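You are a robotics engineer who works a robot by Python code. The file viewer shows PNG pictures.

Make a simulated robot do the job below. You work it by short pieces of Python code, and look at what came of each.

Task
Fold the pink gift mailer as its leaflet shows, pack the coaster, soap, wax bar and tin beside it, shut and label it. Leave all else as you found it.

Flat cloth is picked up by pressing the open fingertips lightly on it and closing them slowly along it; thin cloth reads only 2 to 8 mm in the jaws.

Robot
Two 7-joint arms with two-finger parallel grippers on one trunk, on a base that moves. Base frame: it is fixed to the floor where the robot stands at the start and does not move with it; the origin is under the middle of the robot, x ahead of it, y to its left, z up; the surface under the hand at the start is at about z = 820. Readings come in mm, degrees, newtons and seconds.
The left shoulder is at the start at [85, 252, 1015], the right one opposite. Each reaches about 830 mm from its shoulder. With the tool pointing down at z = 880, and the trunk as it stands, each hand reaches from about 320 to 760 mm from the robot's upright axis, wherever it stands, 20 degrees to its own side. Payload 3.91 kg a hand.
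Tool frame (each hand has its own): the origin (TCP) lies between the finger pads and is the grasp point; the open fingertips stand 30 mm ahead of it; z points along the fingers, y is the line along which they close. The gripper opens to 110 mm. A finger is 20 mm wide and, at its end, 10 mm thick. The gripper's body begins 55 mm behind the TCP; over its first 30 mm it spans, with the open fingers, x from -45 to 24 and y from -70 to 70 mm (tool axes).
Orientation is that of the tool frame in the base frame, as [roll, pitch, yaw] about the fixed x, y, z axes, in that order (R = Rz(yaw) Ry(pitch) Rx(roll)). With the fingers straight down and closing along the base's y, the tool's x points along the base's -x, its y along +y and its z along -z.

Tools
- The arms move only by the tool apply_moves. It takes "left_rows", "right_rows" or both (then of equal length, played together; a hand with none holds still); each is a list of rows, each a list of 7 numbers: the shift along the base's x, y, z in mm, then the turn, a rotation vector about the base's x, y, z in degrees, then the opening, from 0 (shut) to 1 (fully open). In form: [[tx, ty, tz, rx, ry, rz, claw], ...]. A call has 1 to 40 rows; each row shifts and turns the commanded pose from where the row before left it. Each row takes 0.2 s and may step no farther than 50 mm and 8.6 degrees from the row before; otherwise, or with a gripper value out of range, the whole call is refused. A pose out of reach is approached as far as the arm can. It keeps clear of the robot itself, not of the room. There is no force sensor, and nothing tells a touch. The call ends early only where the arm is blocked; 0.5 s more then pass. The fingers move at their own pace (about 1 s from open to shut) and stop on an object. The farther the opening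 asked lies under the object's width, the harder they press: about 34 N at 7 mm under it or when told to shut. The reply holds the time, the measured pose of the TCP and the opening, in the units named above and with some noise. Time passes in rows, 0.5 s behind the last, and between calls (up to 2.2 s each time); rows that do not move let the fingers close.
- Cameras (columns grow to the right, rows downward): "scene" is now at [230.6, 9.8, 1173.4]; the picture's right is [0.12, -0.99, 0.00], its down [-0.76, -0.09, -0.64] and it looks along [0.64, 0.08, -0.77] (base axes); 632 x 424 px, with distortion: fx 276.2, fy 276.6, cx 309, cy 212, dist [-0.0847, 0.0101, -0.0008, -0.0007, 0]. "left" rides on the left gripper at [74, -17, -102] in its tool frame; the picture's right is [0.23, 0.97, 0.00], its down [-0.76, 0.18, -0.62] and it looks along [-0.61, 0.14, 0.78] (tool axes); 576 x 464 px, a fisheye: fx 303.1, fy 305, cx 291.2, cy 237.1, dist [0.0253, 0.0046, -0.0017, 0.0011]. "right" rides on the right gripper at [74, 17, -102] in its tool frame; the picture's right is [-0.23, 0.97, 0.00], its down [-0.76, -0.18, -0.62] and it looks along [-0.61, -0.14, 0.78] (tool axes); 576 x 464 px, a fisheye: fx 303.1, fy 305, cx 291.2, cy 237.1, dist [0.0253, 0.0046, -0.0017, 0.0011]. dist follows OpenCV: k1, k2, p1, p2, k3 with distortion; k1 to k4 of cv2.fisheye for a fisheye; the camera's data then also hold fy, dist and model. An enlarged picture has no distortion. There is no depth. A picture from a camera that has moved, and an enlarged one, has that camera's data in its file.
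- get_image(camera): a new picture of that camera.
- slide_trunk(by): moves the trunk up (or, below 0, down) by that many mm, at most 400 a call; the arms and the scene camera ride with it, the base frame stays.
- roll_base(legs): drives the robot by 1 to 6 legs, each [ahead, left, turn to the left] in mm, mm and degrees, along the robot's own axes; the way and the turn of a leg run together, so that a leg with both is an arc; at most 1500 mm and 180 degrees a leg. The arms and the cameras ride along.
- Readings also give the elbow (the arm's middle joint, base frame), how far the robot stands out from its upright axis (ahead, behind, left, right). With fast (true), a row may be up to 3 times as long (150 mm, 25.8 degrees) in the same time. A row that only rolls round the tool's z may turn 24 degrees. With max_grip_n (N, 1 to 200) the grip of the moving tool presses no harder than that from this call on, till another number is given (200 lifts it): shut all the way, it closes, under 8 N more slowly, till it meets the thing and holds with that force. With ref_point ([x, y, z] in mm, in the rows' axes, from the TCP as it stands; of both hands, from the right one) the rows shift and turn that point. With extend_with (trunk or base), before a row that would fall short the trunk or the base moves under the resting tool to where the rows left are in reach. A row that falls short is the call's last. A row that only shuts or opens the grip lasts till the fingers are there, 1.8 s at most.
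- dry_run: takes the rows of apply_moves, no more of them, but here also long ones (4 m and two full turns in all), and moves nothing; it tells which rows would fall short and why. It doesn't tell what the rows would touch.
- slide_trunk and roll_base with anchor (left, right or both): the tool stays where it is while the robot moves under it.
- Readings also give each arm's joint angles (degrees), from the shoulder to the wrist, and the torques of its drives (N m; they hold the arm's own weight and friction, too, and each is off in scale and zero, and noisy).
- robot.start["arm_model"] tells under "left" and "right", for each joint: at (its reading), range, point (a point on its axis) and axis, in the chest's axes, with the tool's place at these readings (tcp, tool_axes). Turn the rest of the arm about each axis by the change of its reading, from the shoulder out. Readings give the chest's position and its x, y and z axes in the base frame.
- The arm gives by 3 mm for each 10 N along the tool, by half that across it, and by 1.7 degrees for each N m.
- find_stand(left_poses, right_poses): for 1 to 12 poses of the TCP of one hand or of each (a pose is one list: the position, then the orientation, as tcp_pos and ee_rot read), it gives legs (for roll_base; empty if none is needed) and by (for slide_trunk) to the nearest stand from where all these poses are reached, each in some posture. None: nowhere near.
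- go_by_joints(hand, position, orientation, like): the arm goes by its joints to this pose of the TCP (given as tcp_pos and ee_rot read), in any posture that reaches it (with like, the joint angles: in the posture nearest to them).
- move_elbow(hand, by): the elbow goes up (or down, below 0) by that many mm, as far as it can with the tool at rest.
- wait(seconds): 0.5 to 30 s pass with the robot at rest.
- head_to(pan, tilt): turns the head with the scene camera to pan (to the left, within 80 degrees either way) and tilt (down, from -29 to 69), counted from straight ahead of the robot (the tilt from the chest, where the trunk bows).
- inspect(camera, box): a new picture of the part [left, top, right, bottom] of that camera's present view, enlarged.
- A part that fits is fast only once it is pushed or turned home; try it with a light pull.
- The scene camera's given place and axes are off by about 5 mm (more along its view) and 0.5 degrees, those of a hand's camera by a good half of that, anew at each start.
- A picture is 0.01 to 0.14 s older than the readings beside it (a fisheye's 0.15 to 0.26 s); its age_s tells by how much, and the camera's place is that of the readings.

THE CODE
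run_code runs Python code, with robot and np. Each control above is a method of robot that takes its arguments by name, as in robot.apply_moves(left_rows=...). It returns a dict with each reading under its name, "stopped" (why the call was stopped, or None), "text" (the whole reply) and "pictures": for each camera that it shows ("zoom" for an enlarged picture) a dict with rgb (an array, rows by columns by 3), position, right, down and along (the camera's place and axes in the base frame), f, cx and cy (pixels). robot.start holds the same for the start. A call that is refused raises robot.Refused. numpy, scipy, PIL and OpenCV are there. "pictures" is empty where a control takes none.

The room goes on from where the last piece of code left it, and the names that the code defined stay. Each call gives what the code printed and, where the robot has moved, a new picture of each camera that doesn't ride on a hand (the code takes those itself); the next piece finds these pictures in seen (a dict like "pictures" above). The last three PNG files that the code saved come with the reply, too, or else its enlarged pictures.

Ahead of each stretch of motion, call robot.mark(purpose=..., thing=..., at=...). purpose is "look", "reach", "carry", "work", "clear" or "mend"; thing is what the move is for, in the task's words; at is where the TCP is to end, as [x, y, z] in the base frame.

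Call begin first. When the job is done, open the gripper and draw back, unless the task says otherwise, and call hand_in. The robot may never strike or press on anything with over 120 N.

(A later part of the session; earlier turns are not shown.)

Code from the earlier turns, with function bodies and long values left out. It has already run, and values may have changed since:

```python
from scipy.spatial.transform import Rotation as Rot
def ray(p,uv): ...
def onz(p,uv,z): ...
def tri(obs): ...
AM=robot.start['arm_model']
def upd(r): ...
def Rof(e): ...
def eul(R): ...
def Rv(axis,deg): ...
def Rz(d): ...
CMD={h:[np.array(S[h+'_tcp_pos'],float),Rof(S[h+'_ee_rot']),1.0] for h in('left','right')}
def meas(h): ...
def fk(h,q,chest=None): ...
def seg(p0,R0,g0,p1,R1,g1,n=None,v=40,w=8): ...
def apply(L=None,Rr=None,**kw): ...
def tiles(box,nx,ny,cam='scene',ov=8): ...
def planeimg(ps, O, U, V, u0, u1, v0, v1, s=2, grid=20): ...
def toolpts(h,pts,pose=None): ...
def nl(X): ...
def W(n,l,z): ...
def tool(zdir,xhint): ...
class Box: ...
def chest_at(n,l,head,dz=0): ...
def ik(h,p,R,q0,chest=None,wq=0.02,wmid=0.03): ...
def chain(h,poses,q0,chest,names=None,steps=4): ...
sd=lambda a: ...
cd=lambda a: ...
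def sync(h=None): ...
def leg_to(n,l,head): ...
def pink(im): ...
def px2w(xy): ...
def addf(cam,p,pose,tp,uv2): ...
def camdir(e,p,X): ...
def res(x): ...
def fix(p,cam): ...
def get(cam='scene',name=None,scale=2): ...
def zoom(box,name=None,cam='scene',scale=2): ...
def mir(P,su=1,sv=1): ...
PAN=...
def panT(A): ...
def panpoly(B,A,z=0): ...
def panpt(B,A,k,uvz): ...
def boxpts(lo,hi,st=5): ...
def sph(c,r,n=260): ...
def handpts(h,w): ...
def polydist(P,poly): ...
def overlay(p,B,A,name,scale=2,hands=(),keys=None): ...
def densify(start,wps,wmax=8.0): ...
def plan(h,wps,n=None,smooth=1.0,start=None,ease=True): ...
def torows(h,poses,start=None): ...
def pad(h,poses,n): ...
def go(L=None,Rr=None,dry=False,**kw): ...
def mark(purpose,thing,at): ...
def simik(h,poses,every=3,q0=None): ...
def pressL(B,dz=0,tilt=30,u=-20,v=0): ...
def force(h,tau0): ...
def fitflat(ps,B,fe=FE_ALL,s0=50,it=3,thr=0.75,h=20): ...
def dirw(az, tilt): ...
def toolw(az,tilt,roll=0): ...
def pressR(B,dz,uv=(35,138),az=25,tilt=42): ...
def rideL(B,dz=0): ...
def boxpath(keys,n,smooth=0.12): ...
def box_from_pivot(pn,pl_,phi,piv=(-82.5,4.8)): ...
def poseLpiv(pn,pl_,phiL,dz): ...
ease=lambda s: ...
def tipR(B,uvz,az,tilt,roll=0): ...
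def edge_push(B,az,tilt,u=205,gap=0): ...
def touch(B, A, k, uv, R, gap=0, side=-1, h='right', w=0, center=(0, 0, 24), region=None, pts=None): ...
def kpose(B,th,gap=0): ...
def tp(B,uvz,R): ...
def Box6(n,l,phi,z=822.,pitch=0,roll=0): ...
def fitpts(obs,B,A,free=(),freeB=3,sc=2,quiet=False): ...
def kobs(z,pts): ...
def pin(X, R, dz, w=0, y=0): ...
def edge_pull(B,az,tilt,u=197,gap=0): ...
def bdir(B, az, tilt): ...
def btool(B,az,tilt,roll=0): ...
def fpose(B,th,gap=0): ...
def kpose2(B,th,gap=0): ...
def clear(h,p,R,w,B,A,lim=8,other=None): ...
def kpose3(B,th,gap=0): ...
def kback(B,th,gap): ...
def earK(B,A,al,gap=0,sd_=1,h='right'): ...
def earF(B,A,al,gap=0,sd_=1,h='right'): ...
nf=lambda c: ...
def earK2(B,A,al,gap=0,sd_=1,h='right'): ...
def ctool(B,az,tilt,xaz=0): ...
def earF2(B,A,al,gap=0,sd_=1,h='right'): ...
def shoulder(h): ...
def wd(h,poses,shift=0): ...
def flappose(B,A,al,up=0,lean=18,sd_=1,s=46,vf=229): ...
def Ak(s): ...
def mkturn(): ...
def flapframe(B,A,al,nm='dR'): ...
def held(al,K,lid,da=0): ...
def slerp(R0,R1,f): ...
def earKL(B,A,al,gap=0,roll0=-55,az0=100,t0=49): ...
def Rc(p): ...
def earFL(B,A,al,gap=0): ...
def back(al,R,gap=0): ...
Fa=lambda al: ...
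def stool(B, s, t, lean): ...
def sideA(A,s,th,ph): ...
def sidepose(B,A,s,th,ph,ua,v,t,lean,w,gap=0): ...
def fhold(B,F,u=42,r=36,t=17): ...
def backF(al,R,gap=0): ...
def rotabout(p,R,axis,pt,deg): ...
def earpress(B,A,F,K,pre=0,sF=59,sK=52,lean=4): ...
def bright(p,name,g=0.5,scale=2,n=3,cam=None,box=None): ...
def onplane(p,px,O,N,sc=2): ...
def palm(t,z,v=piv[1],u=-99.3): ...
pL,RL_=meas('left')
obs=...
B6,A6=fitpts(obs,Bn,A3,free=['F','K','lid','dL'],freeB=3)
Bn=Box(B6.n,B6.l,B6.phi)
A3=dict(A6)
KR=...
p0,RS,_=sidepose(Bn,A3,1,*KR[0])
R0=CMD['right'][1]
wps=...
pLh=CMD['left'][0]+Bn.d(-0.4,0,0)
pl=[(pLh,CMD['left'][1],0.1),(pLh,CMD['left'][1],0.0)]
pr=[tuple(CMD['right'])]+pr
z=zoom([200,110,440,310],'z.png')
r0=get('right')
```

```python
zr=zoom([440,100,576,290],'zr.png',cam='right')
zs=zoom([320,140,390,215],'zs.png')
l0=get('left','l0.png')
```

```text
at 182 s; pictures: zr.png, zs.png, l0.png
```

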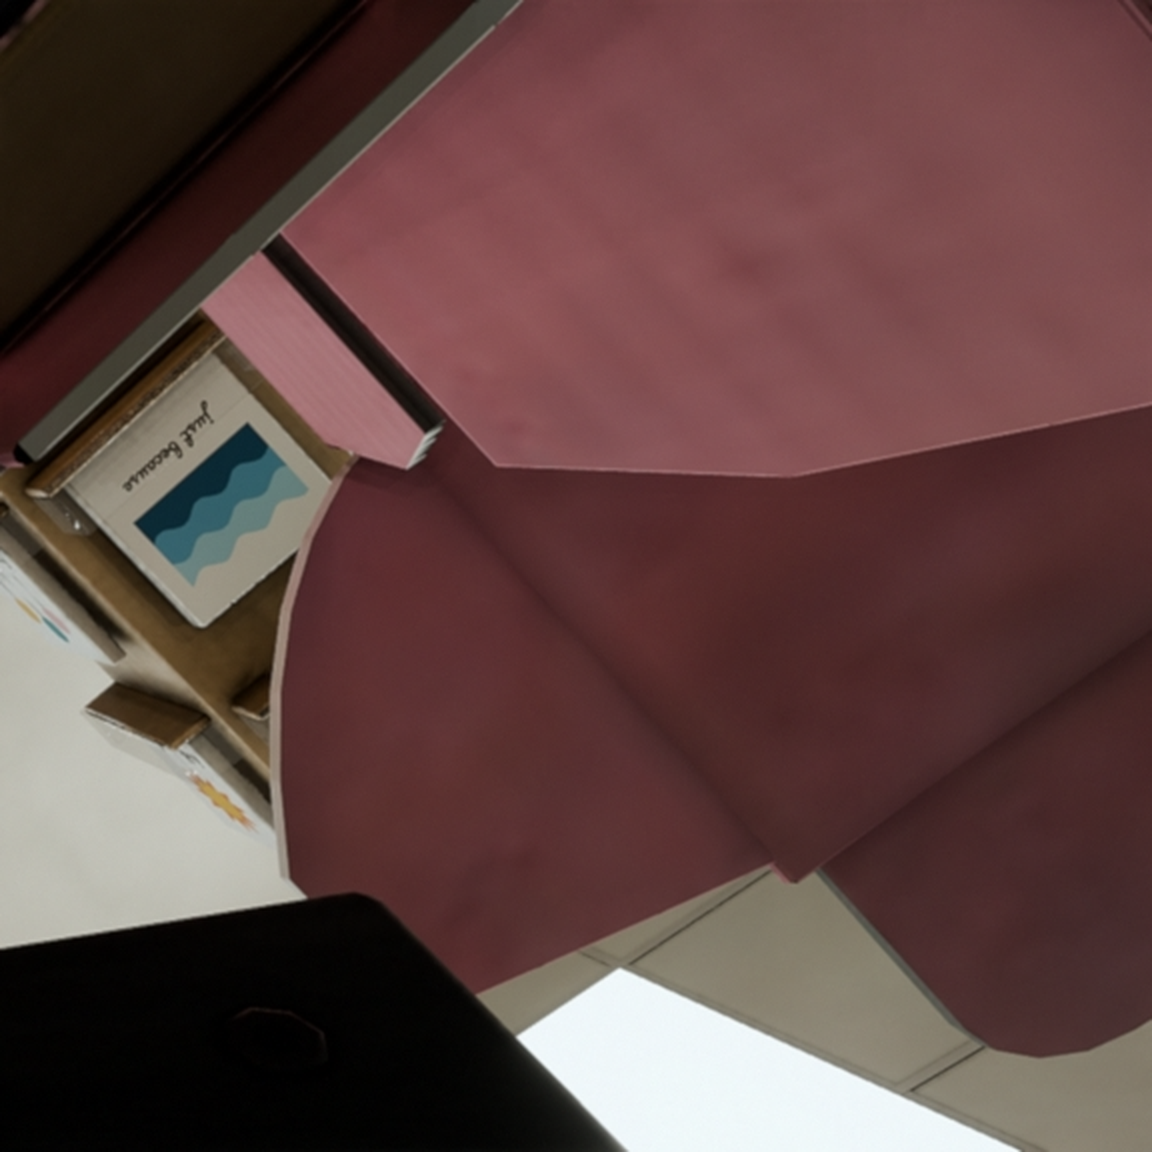

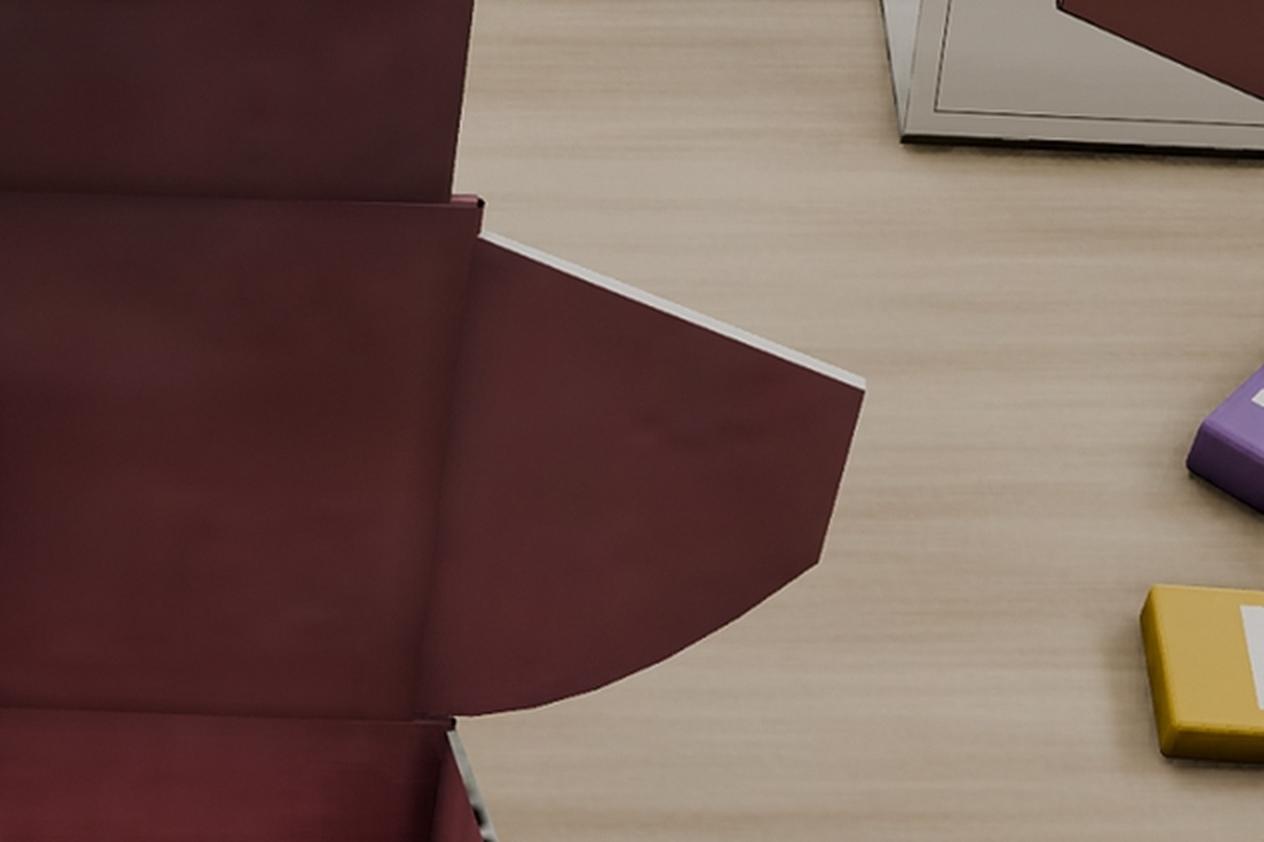

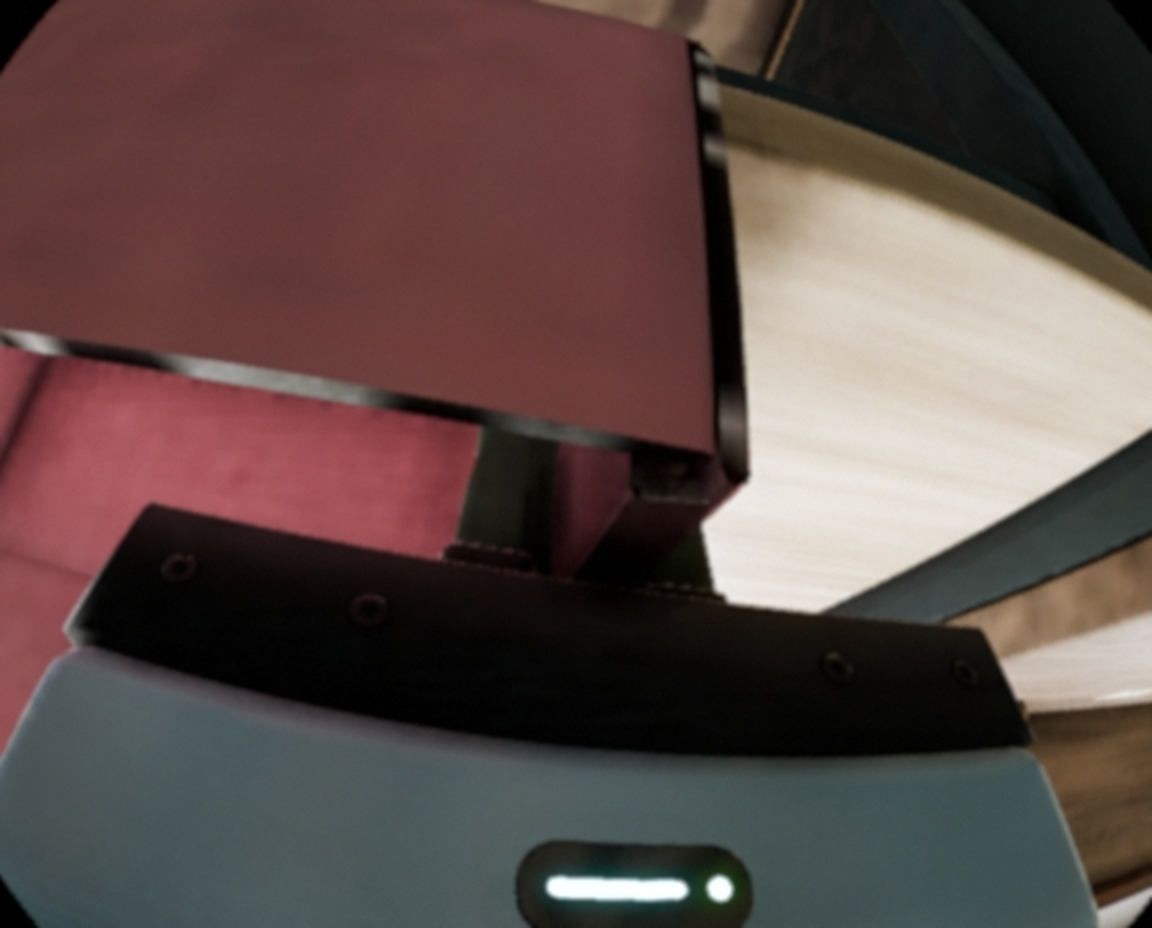

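```python
def tri2(obs,sc=2):
    Am=np.zeros((3,3)); b=np.zeros(3)
    for p,px in obs:
        d=ray(p,(np.array(px,float)+0.5)/sc-0.5)[0]; M=np.eye(3)-np.outer(d,d); Am+=M; b+=M@p['position']
    X=np.linalg.solve(Am,b); return X
for nm,a,b in [('flap corner',(290,877),(818,563)),('flap root top',(772,864),(479,237)),('lid corner',(793,882),(482,207))]:
    print(nm,Bn.inv(tri2([(zr,a),(zs,b)])).round(1))
print('model',Bn.inv(panpt(Bn,A3,'dR',(162.5,206,0))).round(1),Bn.inv(panpt(Bn,A3,'dR',(93,276,0))).round(1),Bn.inv(panpt(Bn,A3,'lid',(93,283.5,0))).round(1))
def sweep(A_,path):
    out=[]
    Rk,tk=panT(A_)['dR']
    for th,ph in path:
        Ax=sideA(A_,1,th,ph); E=np.array([Bn.inv(panpt(Bn,Ax,'iR',(u,66-2.5*(u-189)/77,-0.9))) for u in np.linspace(189,266,20)])
        L=(E-tk)@Rk; m=polydist(L[:,:2],PAN['dR'][3])<1
        out.append((th,ph,round(float(L[m,2].min()),1) if m.any() else None))
    return out
print(sweep(A3,[(56,10),(61,12),(66,14),(72,19),(78,25),(82,35),(85,45),(88,66)]))
print(sweep(A3,[(40,60),(50,70),(55,80),(60,85),(70,88),(80,90)]))
```

```text
flap corner [161.6  60.  136.4]
flap root top [ 93.7  67.8 205. ]
lid corner [ 93.3  68.  211.3]
model [162.1  61.4 136. ] [ 92.9  67.7 206.1] [ 93.   67.7 213.6]
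[(56, 10, None), (61, 12, -2.6), (66, 14, -1.4), (72, 19, -0.3), (78, 25, 0.6), (82, 35, 1.1), (85, 45, 1.3), (88, 66, 1.9)]
[(40, 60, -1.5), (50, 70, -0.2), (55, 80, 0.5), (60, 85, 1.2), (70, 88, 1.4), (80, 90, 1.9)]
at 182 s; pictures: none, as the robot has not moved
```

```python
p0,RS,_=CMD['right'][0].copy(),CMD['right'][1].copy(),0
Rq=stool(Bn,1,62,30)
out=[(*tp(Bn,(240,-86,-26),RS),0,28),(*tp(Bn,(228,-84,35),RS),0,40),(*tp(Bn,(168,5,142),Rq),0,45),(*tp(Bn,(146,50,163),Rq),0,30),(*tp(Bn,(146,96,165),Rq),0,18)]
back=[(*tp(Bn,(149,55,160),Rq),0,22),(*tp(Bn,(172,0,135),Rq),0,42),(*tp(Bn,(230,-86,32),RS),0,45),(*tp(Bn,(241,-88,-26),RS),0,35),(p0,RS,0,20)]
pa=plan('right',out,smooth=0.7); pb=plan('right',back,smooth=0.7,start=pa[-1])
for i,b in enumerate(pa+pb): print(i,Bn.inv(b[0]+30*b[1][:,2]).round(0),clear('right',b[0],b[1],0,Bn,A3,lim=9,other=('left',*meas('left'),9)),wd('right',[b]))
print(robot.dry_run(right_rows=torows('right',pa+pb))['text'])
```

```text
0 [241. -55. -31.] {} [382]
1 [240. -77. -25.] {} [367]
2 [235. -85.   1.] {} [341]
3 [226. -79.  35.] {} [312]
4 [211. -58.  66.] {} [296]
5 [194. -34.  95.] {} [289]
6 [178. -10. 124.] {} [289]
7 [164.  14. 145.] {} [299]
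8 [153.  37. 157.] {} [316]
9 [146.  57. 163.] {'f+:dR': 0.5, 'f-:dR': 0.0} [333]
10 [146.  74. 164.] {'f+:dR': 0.0, 'f-:dR': 0.0} [347]
11 [146.  90. 165.] {'f+:dR': 0.0, 'f-:dR': 0.0} [361]
12 [146.  96. 165.] {'f+:dR': 0.0, 'f-:dR': 0.0} [366]
13 [147.  87. 164.] {'f+:dR': 0.0, 'f-:dR': 0.0} [359]
14 [148.  67. 161.] {'f+:dR': 0.0, 'f-:dR': 0.0} [341]
15 [156.  39. 152.] {} [319]
16 [171.   5. 135.] {} [296]
17 [187. -23. 108.] {} [288]
18 [205. -49.  77.] {} [292]
19 [222. -74.  46.] {} [305]
20 [233. -86.  13.] {} [329]
21 [239. -86. -17.] {} [357]
22 [241. -72. -29.] {} [373]
23 [242. -53. -32.] {'f+:iR': 8.5} [383]
24 [242. -45. -33.] {'f+:iR': 6.9, 'f+:table': 5.6, 'f-:table': 6.0} [388]
every row is in reach
at 182 s; pictures: scene
```

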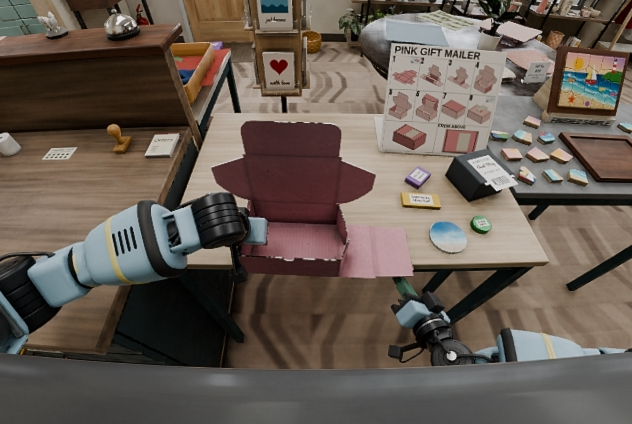

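```python
mark('work','pink gift mailer: turn the lid flap out of the side wall\'s way',pa[-1][0])
r=go(None,pa+[pa[-1]]+pb[:4])
z=zoom([200,95,440,295],'z.png')
r0=get('right'); overlay(r0,Bn,A3,'r0.png',hands=['right'])
```

```text
left tcp [549.  136.9 863.4] rot [-179.7, 26.1, 154.6] w 8.7 err [ 0.1 -0.3 -1. ] 0.4 q [68.1, 33.2, -71.9, 110.2, 32.7, -85.0, 67.5]
right tcp [ 409.5 -104.7  968.3] rot [129.1, 49.8, 111.1] w 0.0 err [-1.1  0.4 -0.6] 0.3 q [70.4, 50.9, -85.5, 136.2, -9.7, -73.6, 116.2]
at 187 s; pictures: scene, z.png, r0.png
```

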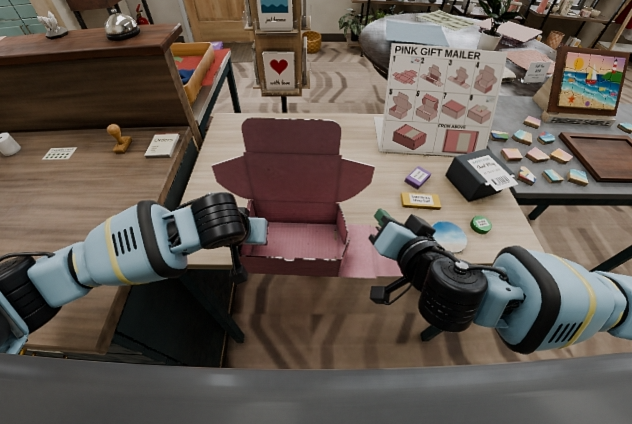

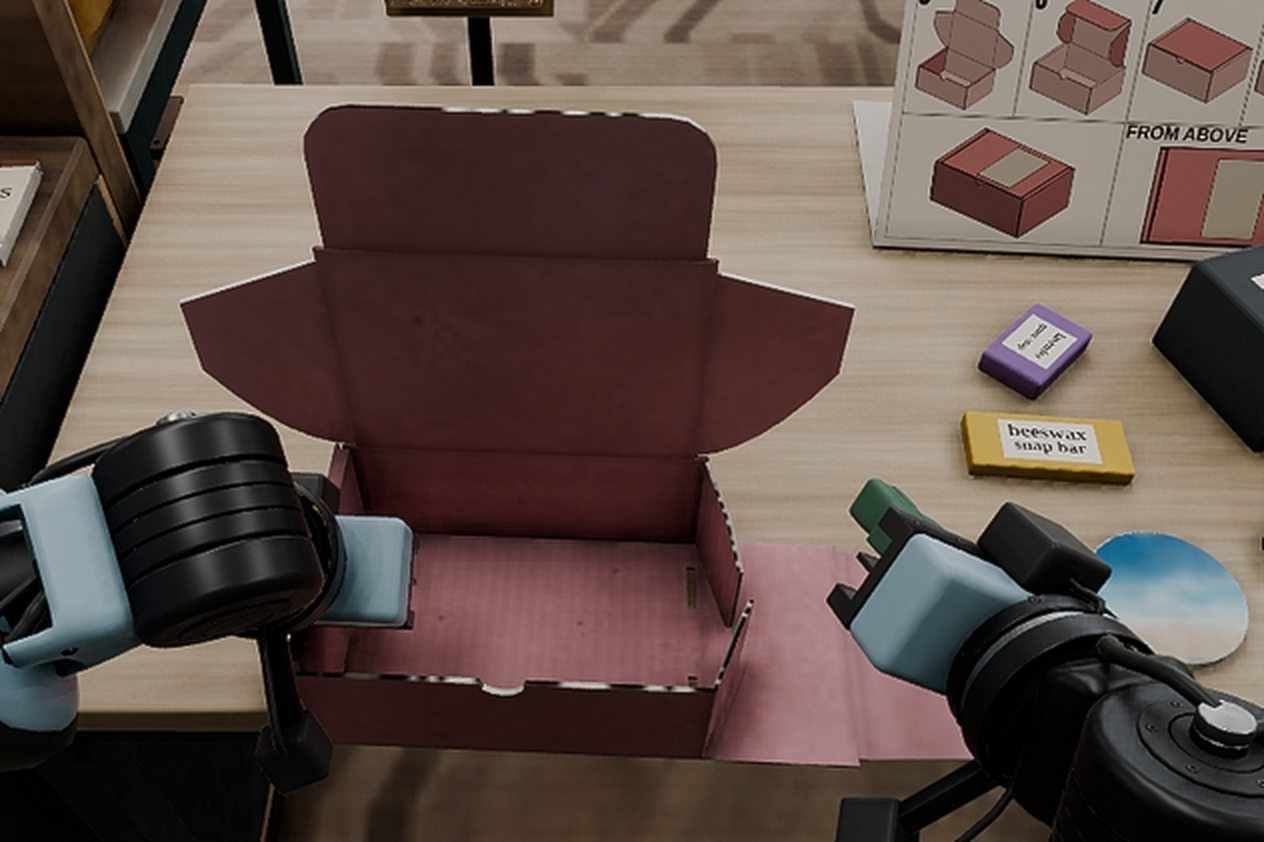

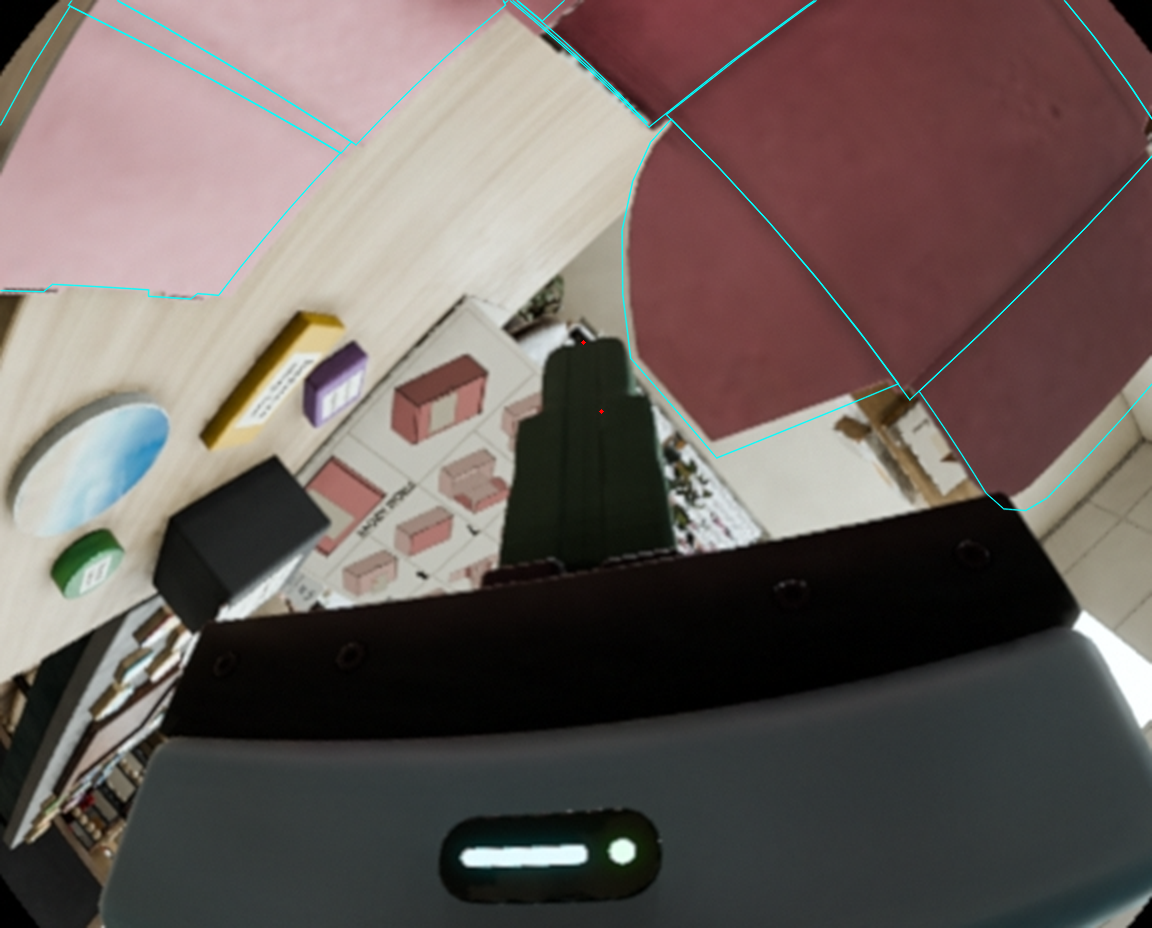

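```python
obs=kobs(z,[('lid',(-93,283.5),(313,248)),('lid',(93,283.5),(719,261)),('dR',(162.5,251),(854,308)),('dR',(162.5,206),(839,373)),('dL',(-162.5,251),(181,304)),('K',(93,148),(696,456))])
obs+=kobs(r0,[('dR',(162.5,251),(713,441)),('dR',(162.5,206),(637,355)),('lid',(93,283.5),(911,396))])
_,A6=fitpts(obs,Bn,A3,free=['K','lid','dR','dL'],freeB=0)
print(Bn.inv(tri2([(z,(839,373)),(r0,(637,355))])).round(1))
print(sweep(A6,[(56,10),(61,12),(66,14),(72,19),(78,25),(82,35),(85,45),(88,66)]))
IT_r=zoom([0,140,200,310],'itr.png',cam='right')
IT_s=zoom([390,155,510,260],'its.png')
```

```text
Box(449.9,238.7,3.00,822.0) pitch 0.0 roll 0.0 {'K': 87.8, 'lid': 1.6, 'F': 88.5, 'eFL': 89.1, 'eFR': 72.0, 'eKR': 76.0, 'eKL': 89.1, 'dR': -8.4, 'dL': 3.8, 'oL': 90.0, 'rL': 83.0, 'iL': 97.0} res [1.  0.7 0.8 0.5 1.4 1.  2.6 2.1 2.9]
[161.   80.7 137. ]
[(56, 10, None), (61, 12, 17.7), (66, 14, 13.8), (72, 19, 11.0), (78, 25, 9.1), (82, 35, 7.1), (85, 45, 6.3), (88, 66, 5.8)]
at 187 s; pictures: itr.png, its.png
```

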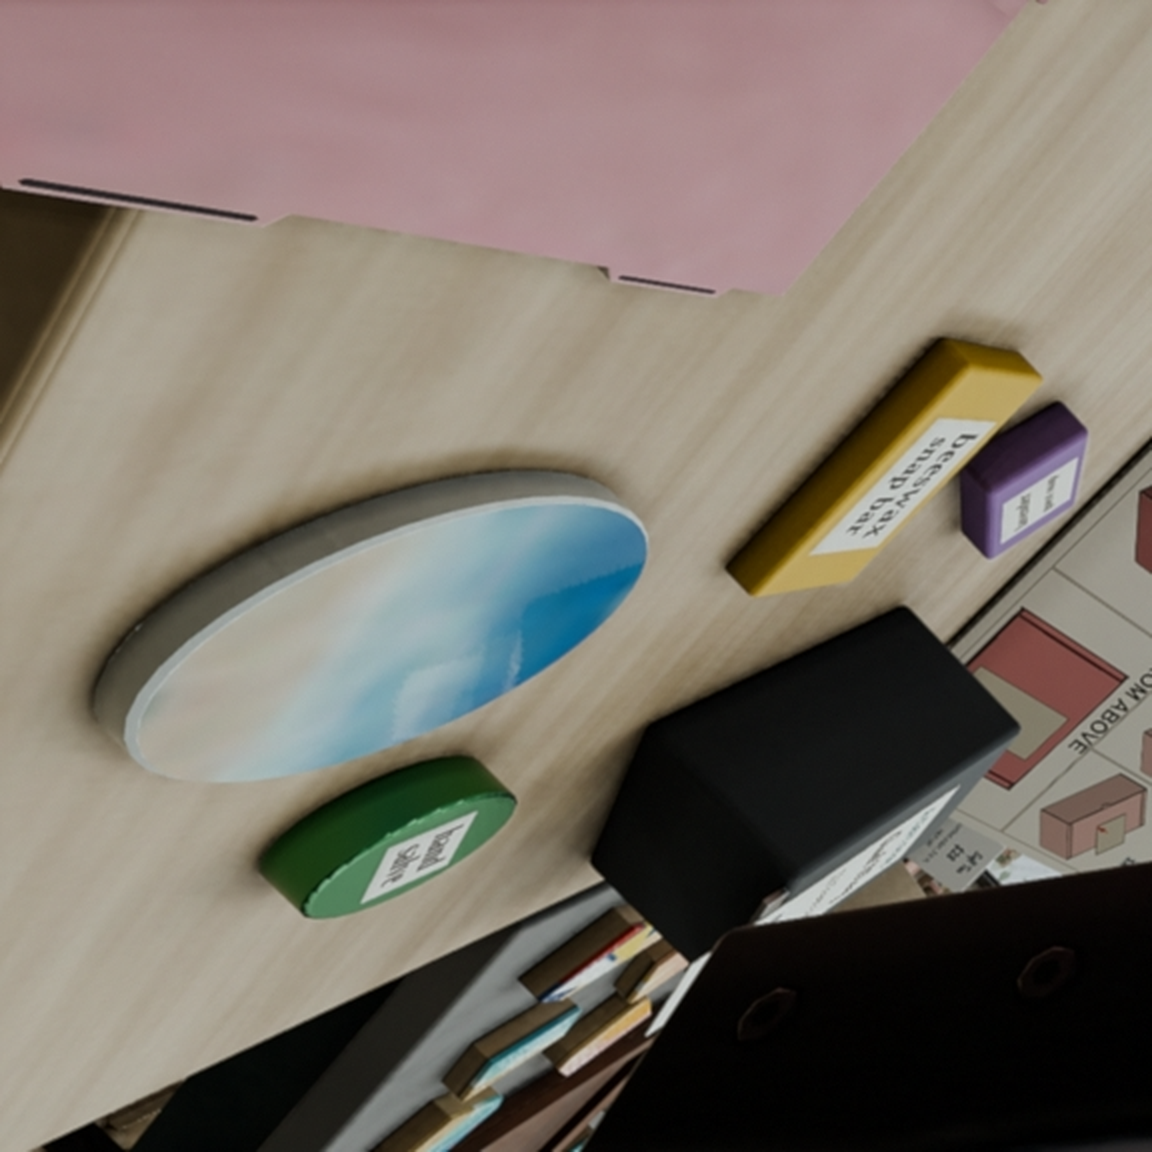

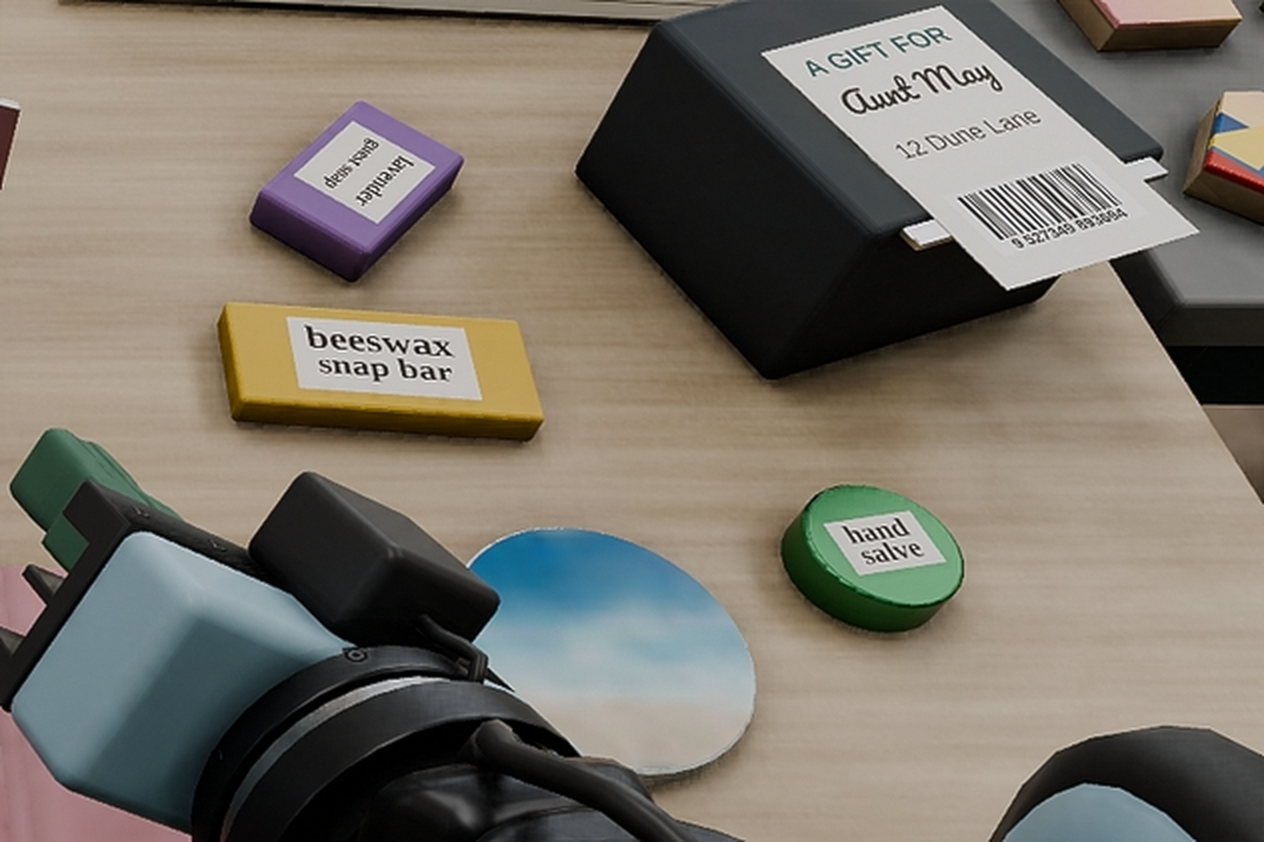

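```python
A3=dict(A6)
mark('reach','pink gift mailer: right side wall',pb[-1][0])
wps=[(*tp(Bn,(230,-86,32),RS),0,42),(*tp(Bn,(241,-88,-26),RS),0,35),(p0,RS,0,20)]
pa=plan('right',wps,smooth=0.7)
wps=[(*sidepose(Bn,A3,1,0,0,234,-47,66,35,0,0),10)]+[(*sidepose(Bn,A3,1,*kf),19) for kf in KR[1:6]]
pb=plan('right',wps,smooth=0.7,start=pa[-1])
print(len(pa),len(pb),robot.dry_run(right_rows=torows('right',pa+pb))['text'])
r=go(None,pa)
mark('work','pink gift mailer: raise the right side wall',pb[-1][0])
r=go(None,pb)
z=zoom([200,110,440,310],'z.png')
overlay(z,Bn,sideA(A3,1,66,14),'o.png',hands=['left','right'])
r0=get('right'); overlay(r0,Bn,sideA(A3,1,66,14),'r0.png',hands=['right'])
```

```text
9 12 every row is in reach
left tcp [549.  136.8 863.4] rot [-179.8, 26.1, 154.6] w 8.7 err [ 0.1 -0.4 -1. ] 0.3 q [68.1, 33.2, -71.9, 110.1, 32.8, -85.0, 67.5]
right tcp [ 333.3 -147.   798.2] rot [120.3, 48.8, 102.6] w 0.0 err [-0.4 -0.3 -0.9] 0.6 q [49.5, 55.4, -94.2, 116.2, -50.7, -60.1, 147.5]
left tcp [549.4 136.6 863.4] rot [-180.0, 26.2, 154.9] w 8.7 err [ 0.5 -0.6 -1. ] 0.3 q [68.2, 33.1, -71.8, 110.2, 32.6, -85.4, 67.8]
right tcp [ 411.3 -109.6  955.3] rot [126.5, 10.3, 140.7] w 7.7 err [-3.1 -0.3  0.4] 0.3 q [127.0, 51.7, -140.5, 118.4, 17.5, 2.1, 141.3]
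at 192 s; pictures: scene, z.png, o.png, r0.png
```

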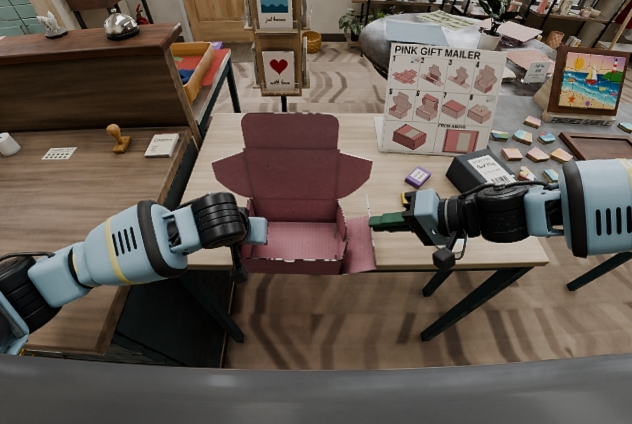

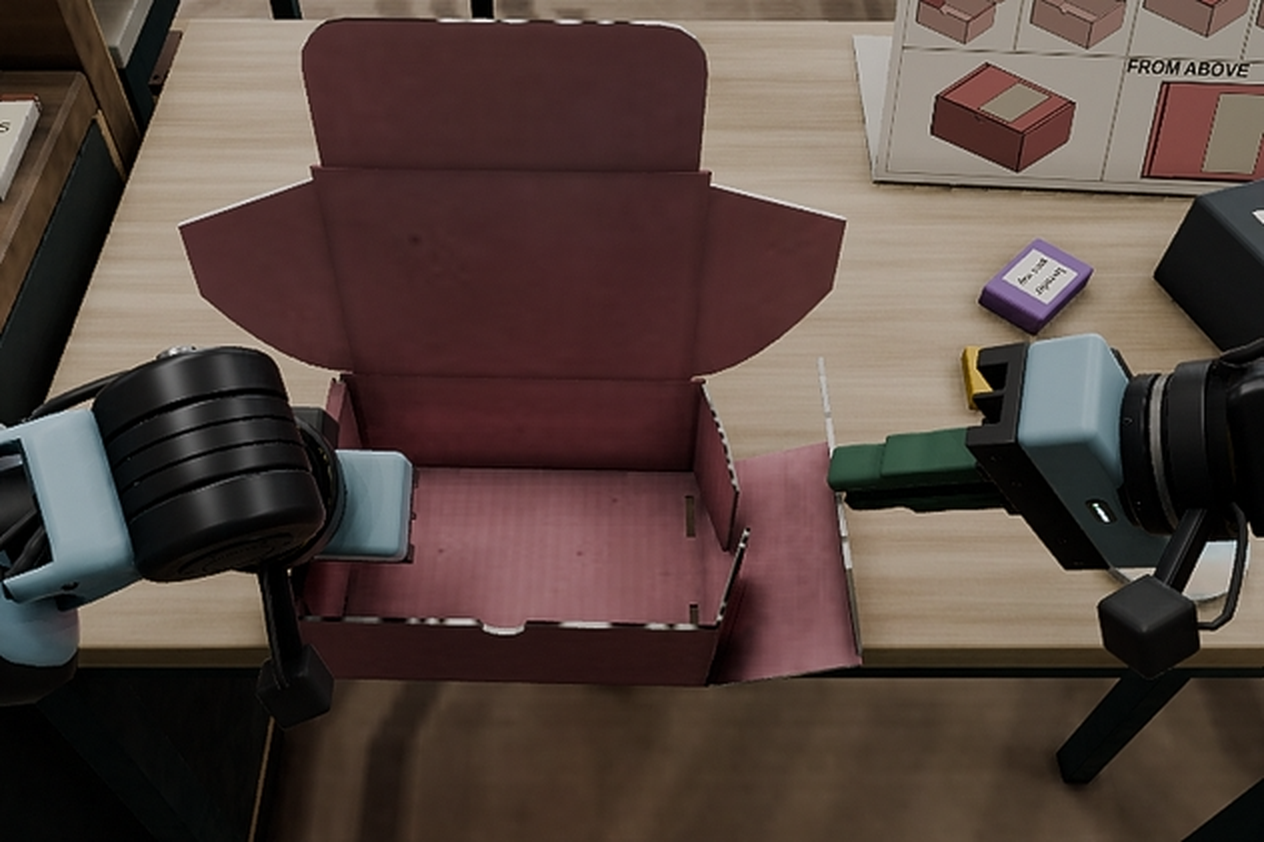

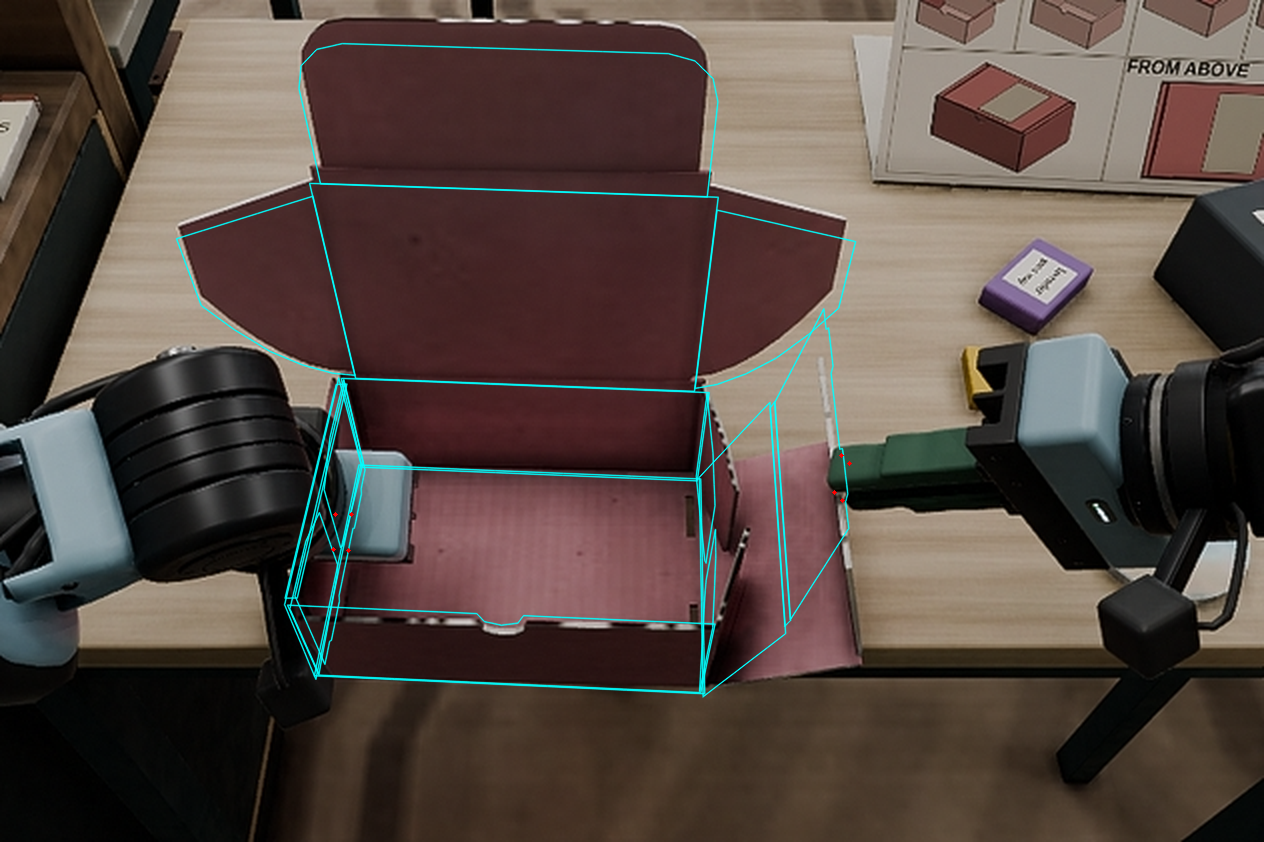

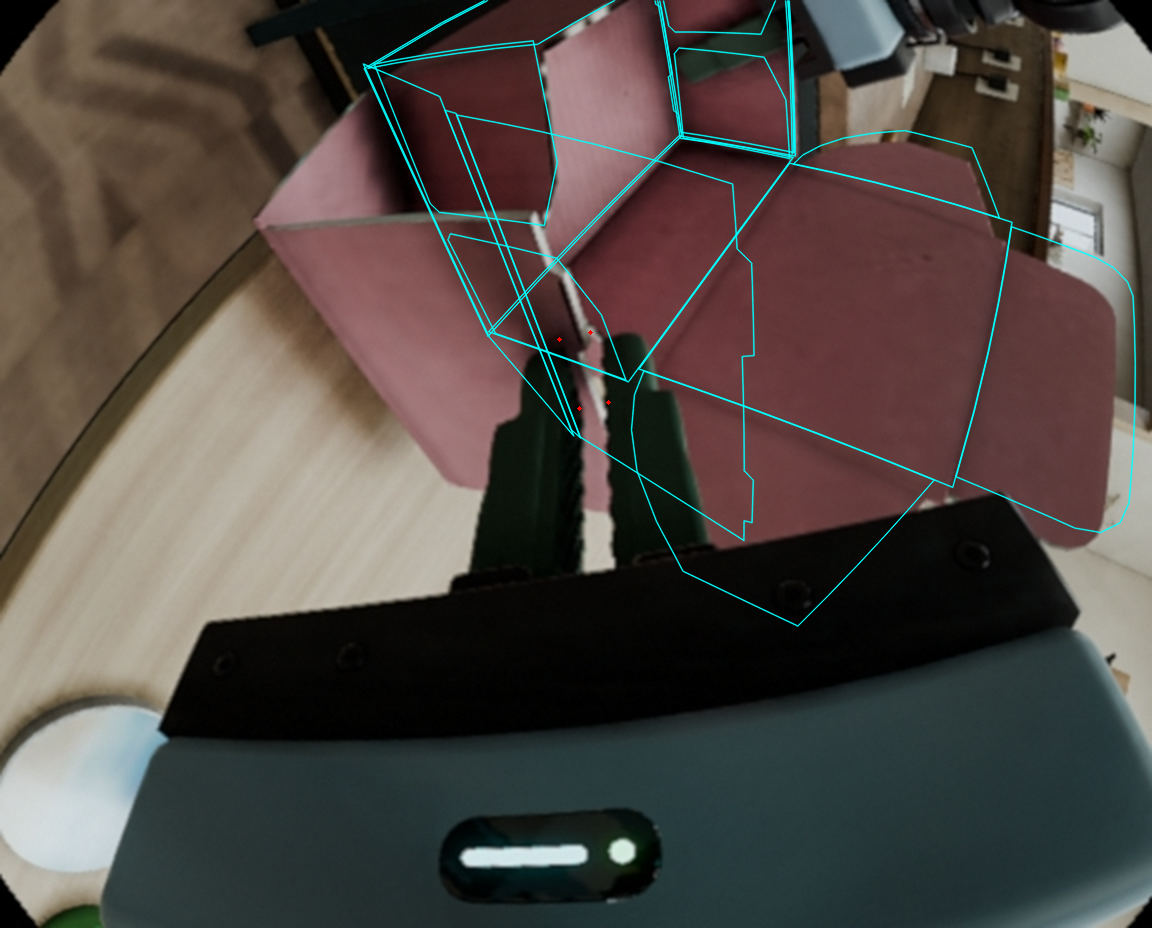

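```python
obs=kobs(z,[('F',(101,-148,-1),(721,627)),('base',(102,-69,-2),(708,686)),('base',(101,68),(693,471)),('base',(96.7,36),(690,516)),('lid',(-93,283.5),(310,166)),('lid',(93,283.5),(710,172)),('dL',(-162.5,251),(178,226)),('dR',(162.5,251),(846,221)),('F',(0,-137,-1),(504,632)),
 ('oR',(183,-70.5,-1),(860,664)),('iR',(266,63.5,-1),(821,358)),('K',(93,148),(692,381)),('K',(-93,148),(354,373)),('eFR',(165,-130,-1),(748,529)),('eKR',(165,76,-1),(728,550))])
obs+=kobs(r0,[('oR',(183,-70.5,-1),(256,222)),('iR',(266,-63.5,-1),(535,213)),('base',(-94,68),(681,160))])
B6,A6=fitpts(obs,Bn,dict(A3,oR=28,rR=41,iR=41),free=['F','K','lid','dL','dR','oR','iR','eFR','eKR'],freeB=6)
overlay(z,B6,A6,'o.png',hands=['left','right']); overlay(r0,B6,A6,'r0.png',hands=['right'])
for c in [(-103,-69),(-103,69),(103,-69),(103,69)]: print(c,Bn.inv(B6.p(*c,0)).round(1))
print(AM['right']['range'])
```

```text
Box(453.9,238.0,2.02,822.7) pitch -0.5 roll -0.4 {'K': 87.3, 'lid': -1.4, 'F': 82.3, 'eFL': 89.1, 'eFR': 72.8, 'eKR': 76.2, 'eKL': 89.1, 'dR': -7.7, 'dL': 4.0, 'oL': 90.0, 'rL': 83.0, 'iL': 97.0, 'oR': 24.0, 'rR': 41.0, 'iR': 41.5} res [ 1.6  2.   1.7  0.5  0.2  0.9  0.1  1.   0.5  1.9  2.1  0.2  0.4  0.8
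  0.3  3.3  1.8 12.4]
(-103, -69) [-101.3  -66.8    0.6]
(-103, 69) [-103.7   71.2   -0.5]
(103, -69) [104.7 -63.3   2. ]
(103, 69) [102.3  74.7   0.8]
[[-66.0, 170.0], [-23.0, 147.0], [-147.0, 147.0], [2.0, 144.0], [-164.0, 164.0], [-115.0, 115.0], [-172.0, 172.0]]
at 192 s; pictures: o.png, r0.png
```

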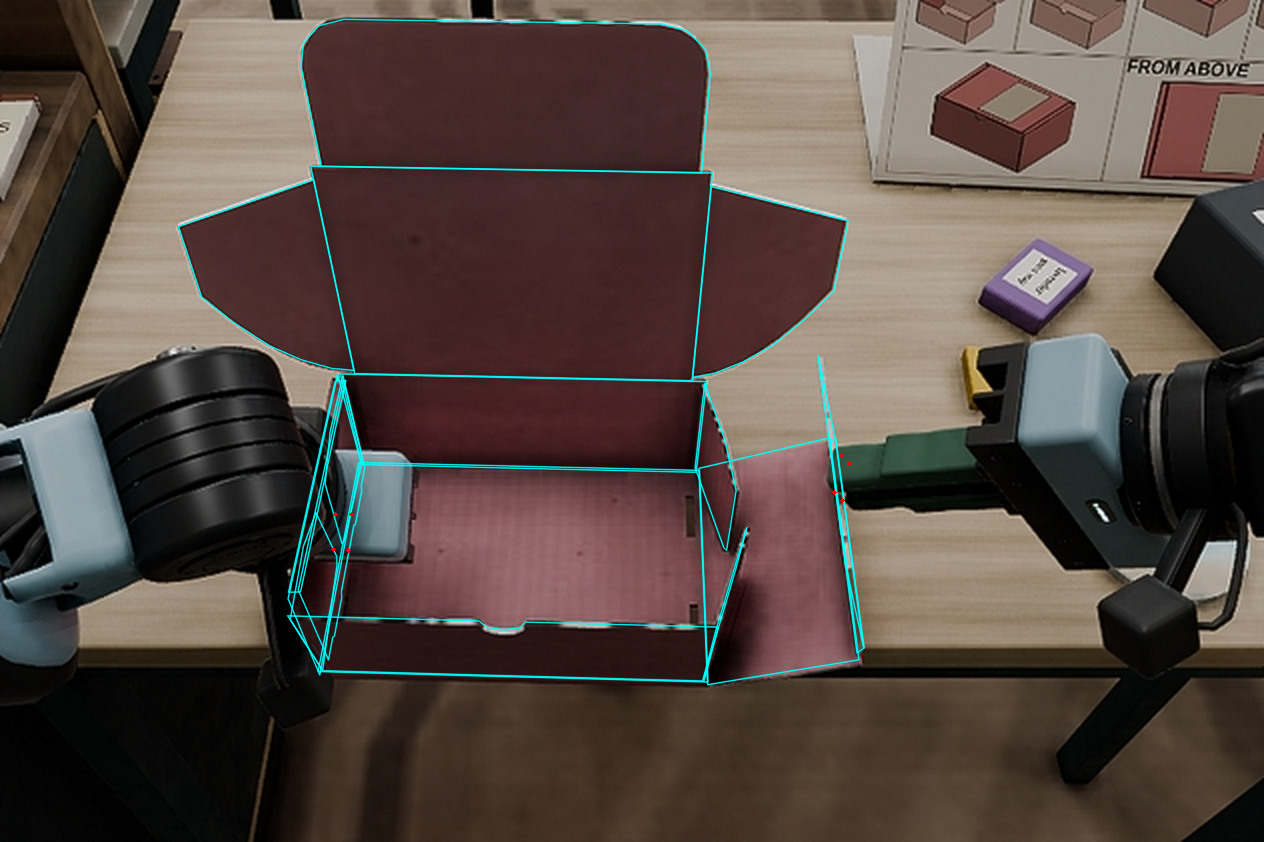

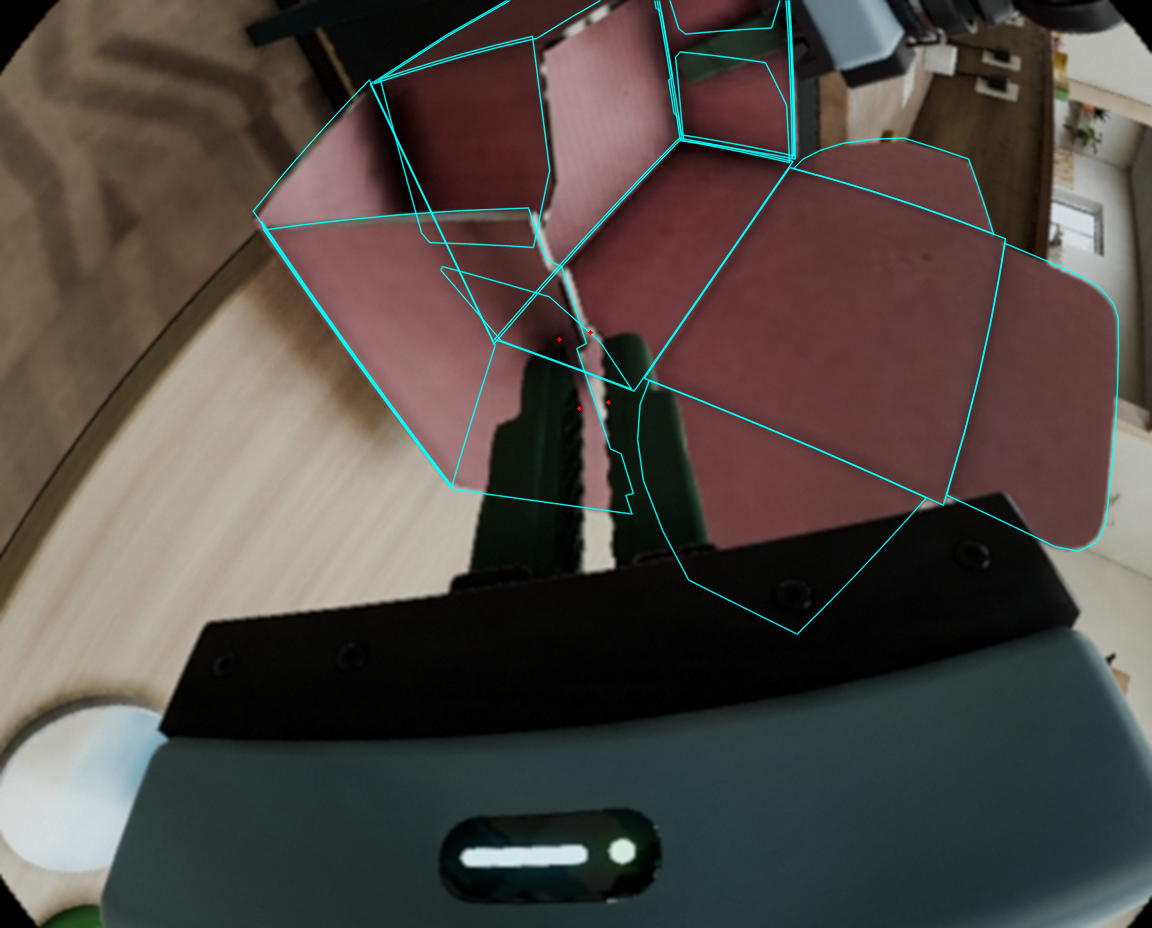

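```python
Bn=Box(453.5,238.0,2.0); A3=dict(A6)
Rw=stool(Bn,1,15,58)
print(Bn.inv(meas('right')[0]+30*meas('right')[1][:,2]).round(1))
wps=[(*tp(Bn,(185,-10,112),slerp(CMD['right'][1],Rw,0.4)),0.07,18),(*tp(Bn,(214,-8,99),Rw),0.07,18),(*tp(Bn,(240,-6,84),Rw),0.07,18),(*tp(Bn,(240,-3,58),Rw),0.0,18)]
pr=plan('right',wps,smooth=0.7)
for i,b in enumerate(pr): print(i,Bn.inv(b[0]+30*b[1][:,2]).round(0),clear('right',b[0],b[1],8,Bn,dict(A3,oR=14,rR=23,iR=23),lim=9))
t=robot.dry_run(right_rows=torows('right',pr))['text']; print(t)
if 'every row' in t:
    mark('mend','pink gift mailer: right side wall, take it lower down',pr[-1][0])
    r=go(None,pr)
    z=zoom([200,110,440,310],'z.png')
    r0=get('right','r0.png')
```

```text
[158.1 -16.4 115.7]
0 [164. -13. 114.] {}
1 [180. -11. 112.] {}
2 [196.  -9. 107.] {}
3 [211.  -8. 100.] {'f-:iR': 1.9}
4 [226.  -7.  92.] {'f+:iR': 4.9, 'f-:iR': 1.9}
5 [238.  -6.  81.] {'f+:iR': 4.9}
6 [240.  -4.  65.] {}
7 [240.  -3.  58.] {}
every row is in reach
left tcp [549.1 136.8 863.4] rot [-179.9, 26.1, 154.5] w 8.7 err [ 0.2 -0.4 -1. ] 0.3 q [68.3, 33.2, -71.8, 110.4, 32.8, -85.2, 67.5]
right tcp [ 387.7 -191.6  895.8] rot [121.1, 8.1, 142.5] w 0.0 err [-1.8  0.4  0.4] 0.2 q [112.6, 60.8, -134.8, 102.4, 8.2, 23.8, 138.2]
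at 194 s; pictures: scene, z.png, r0.png
```

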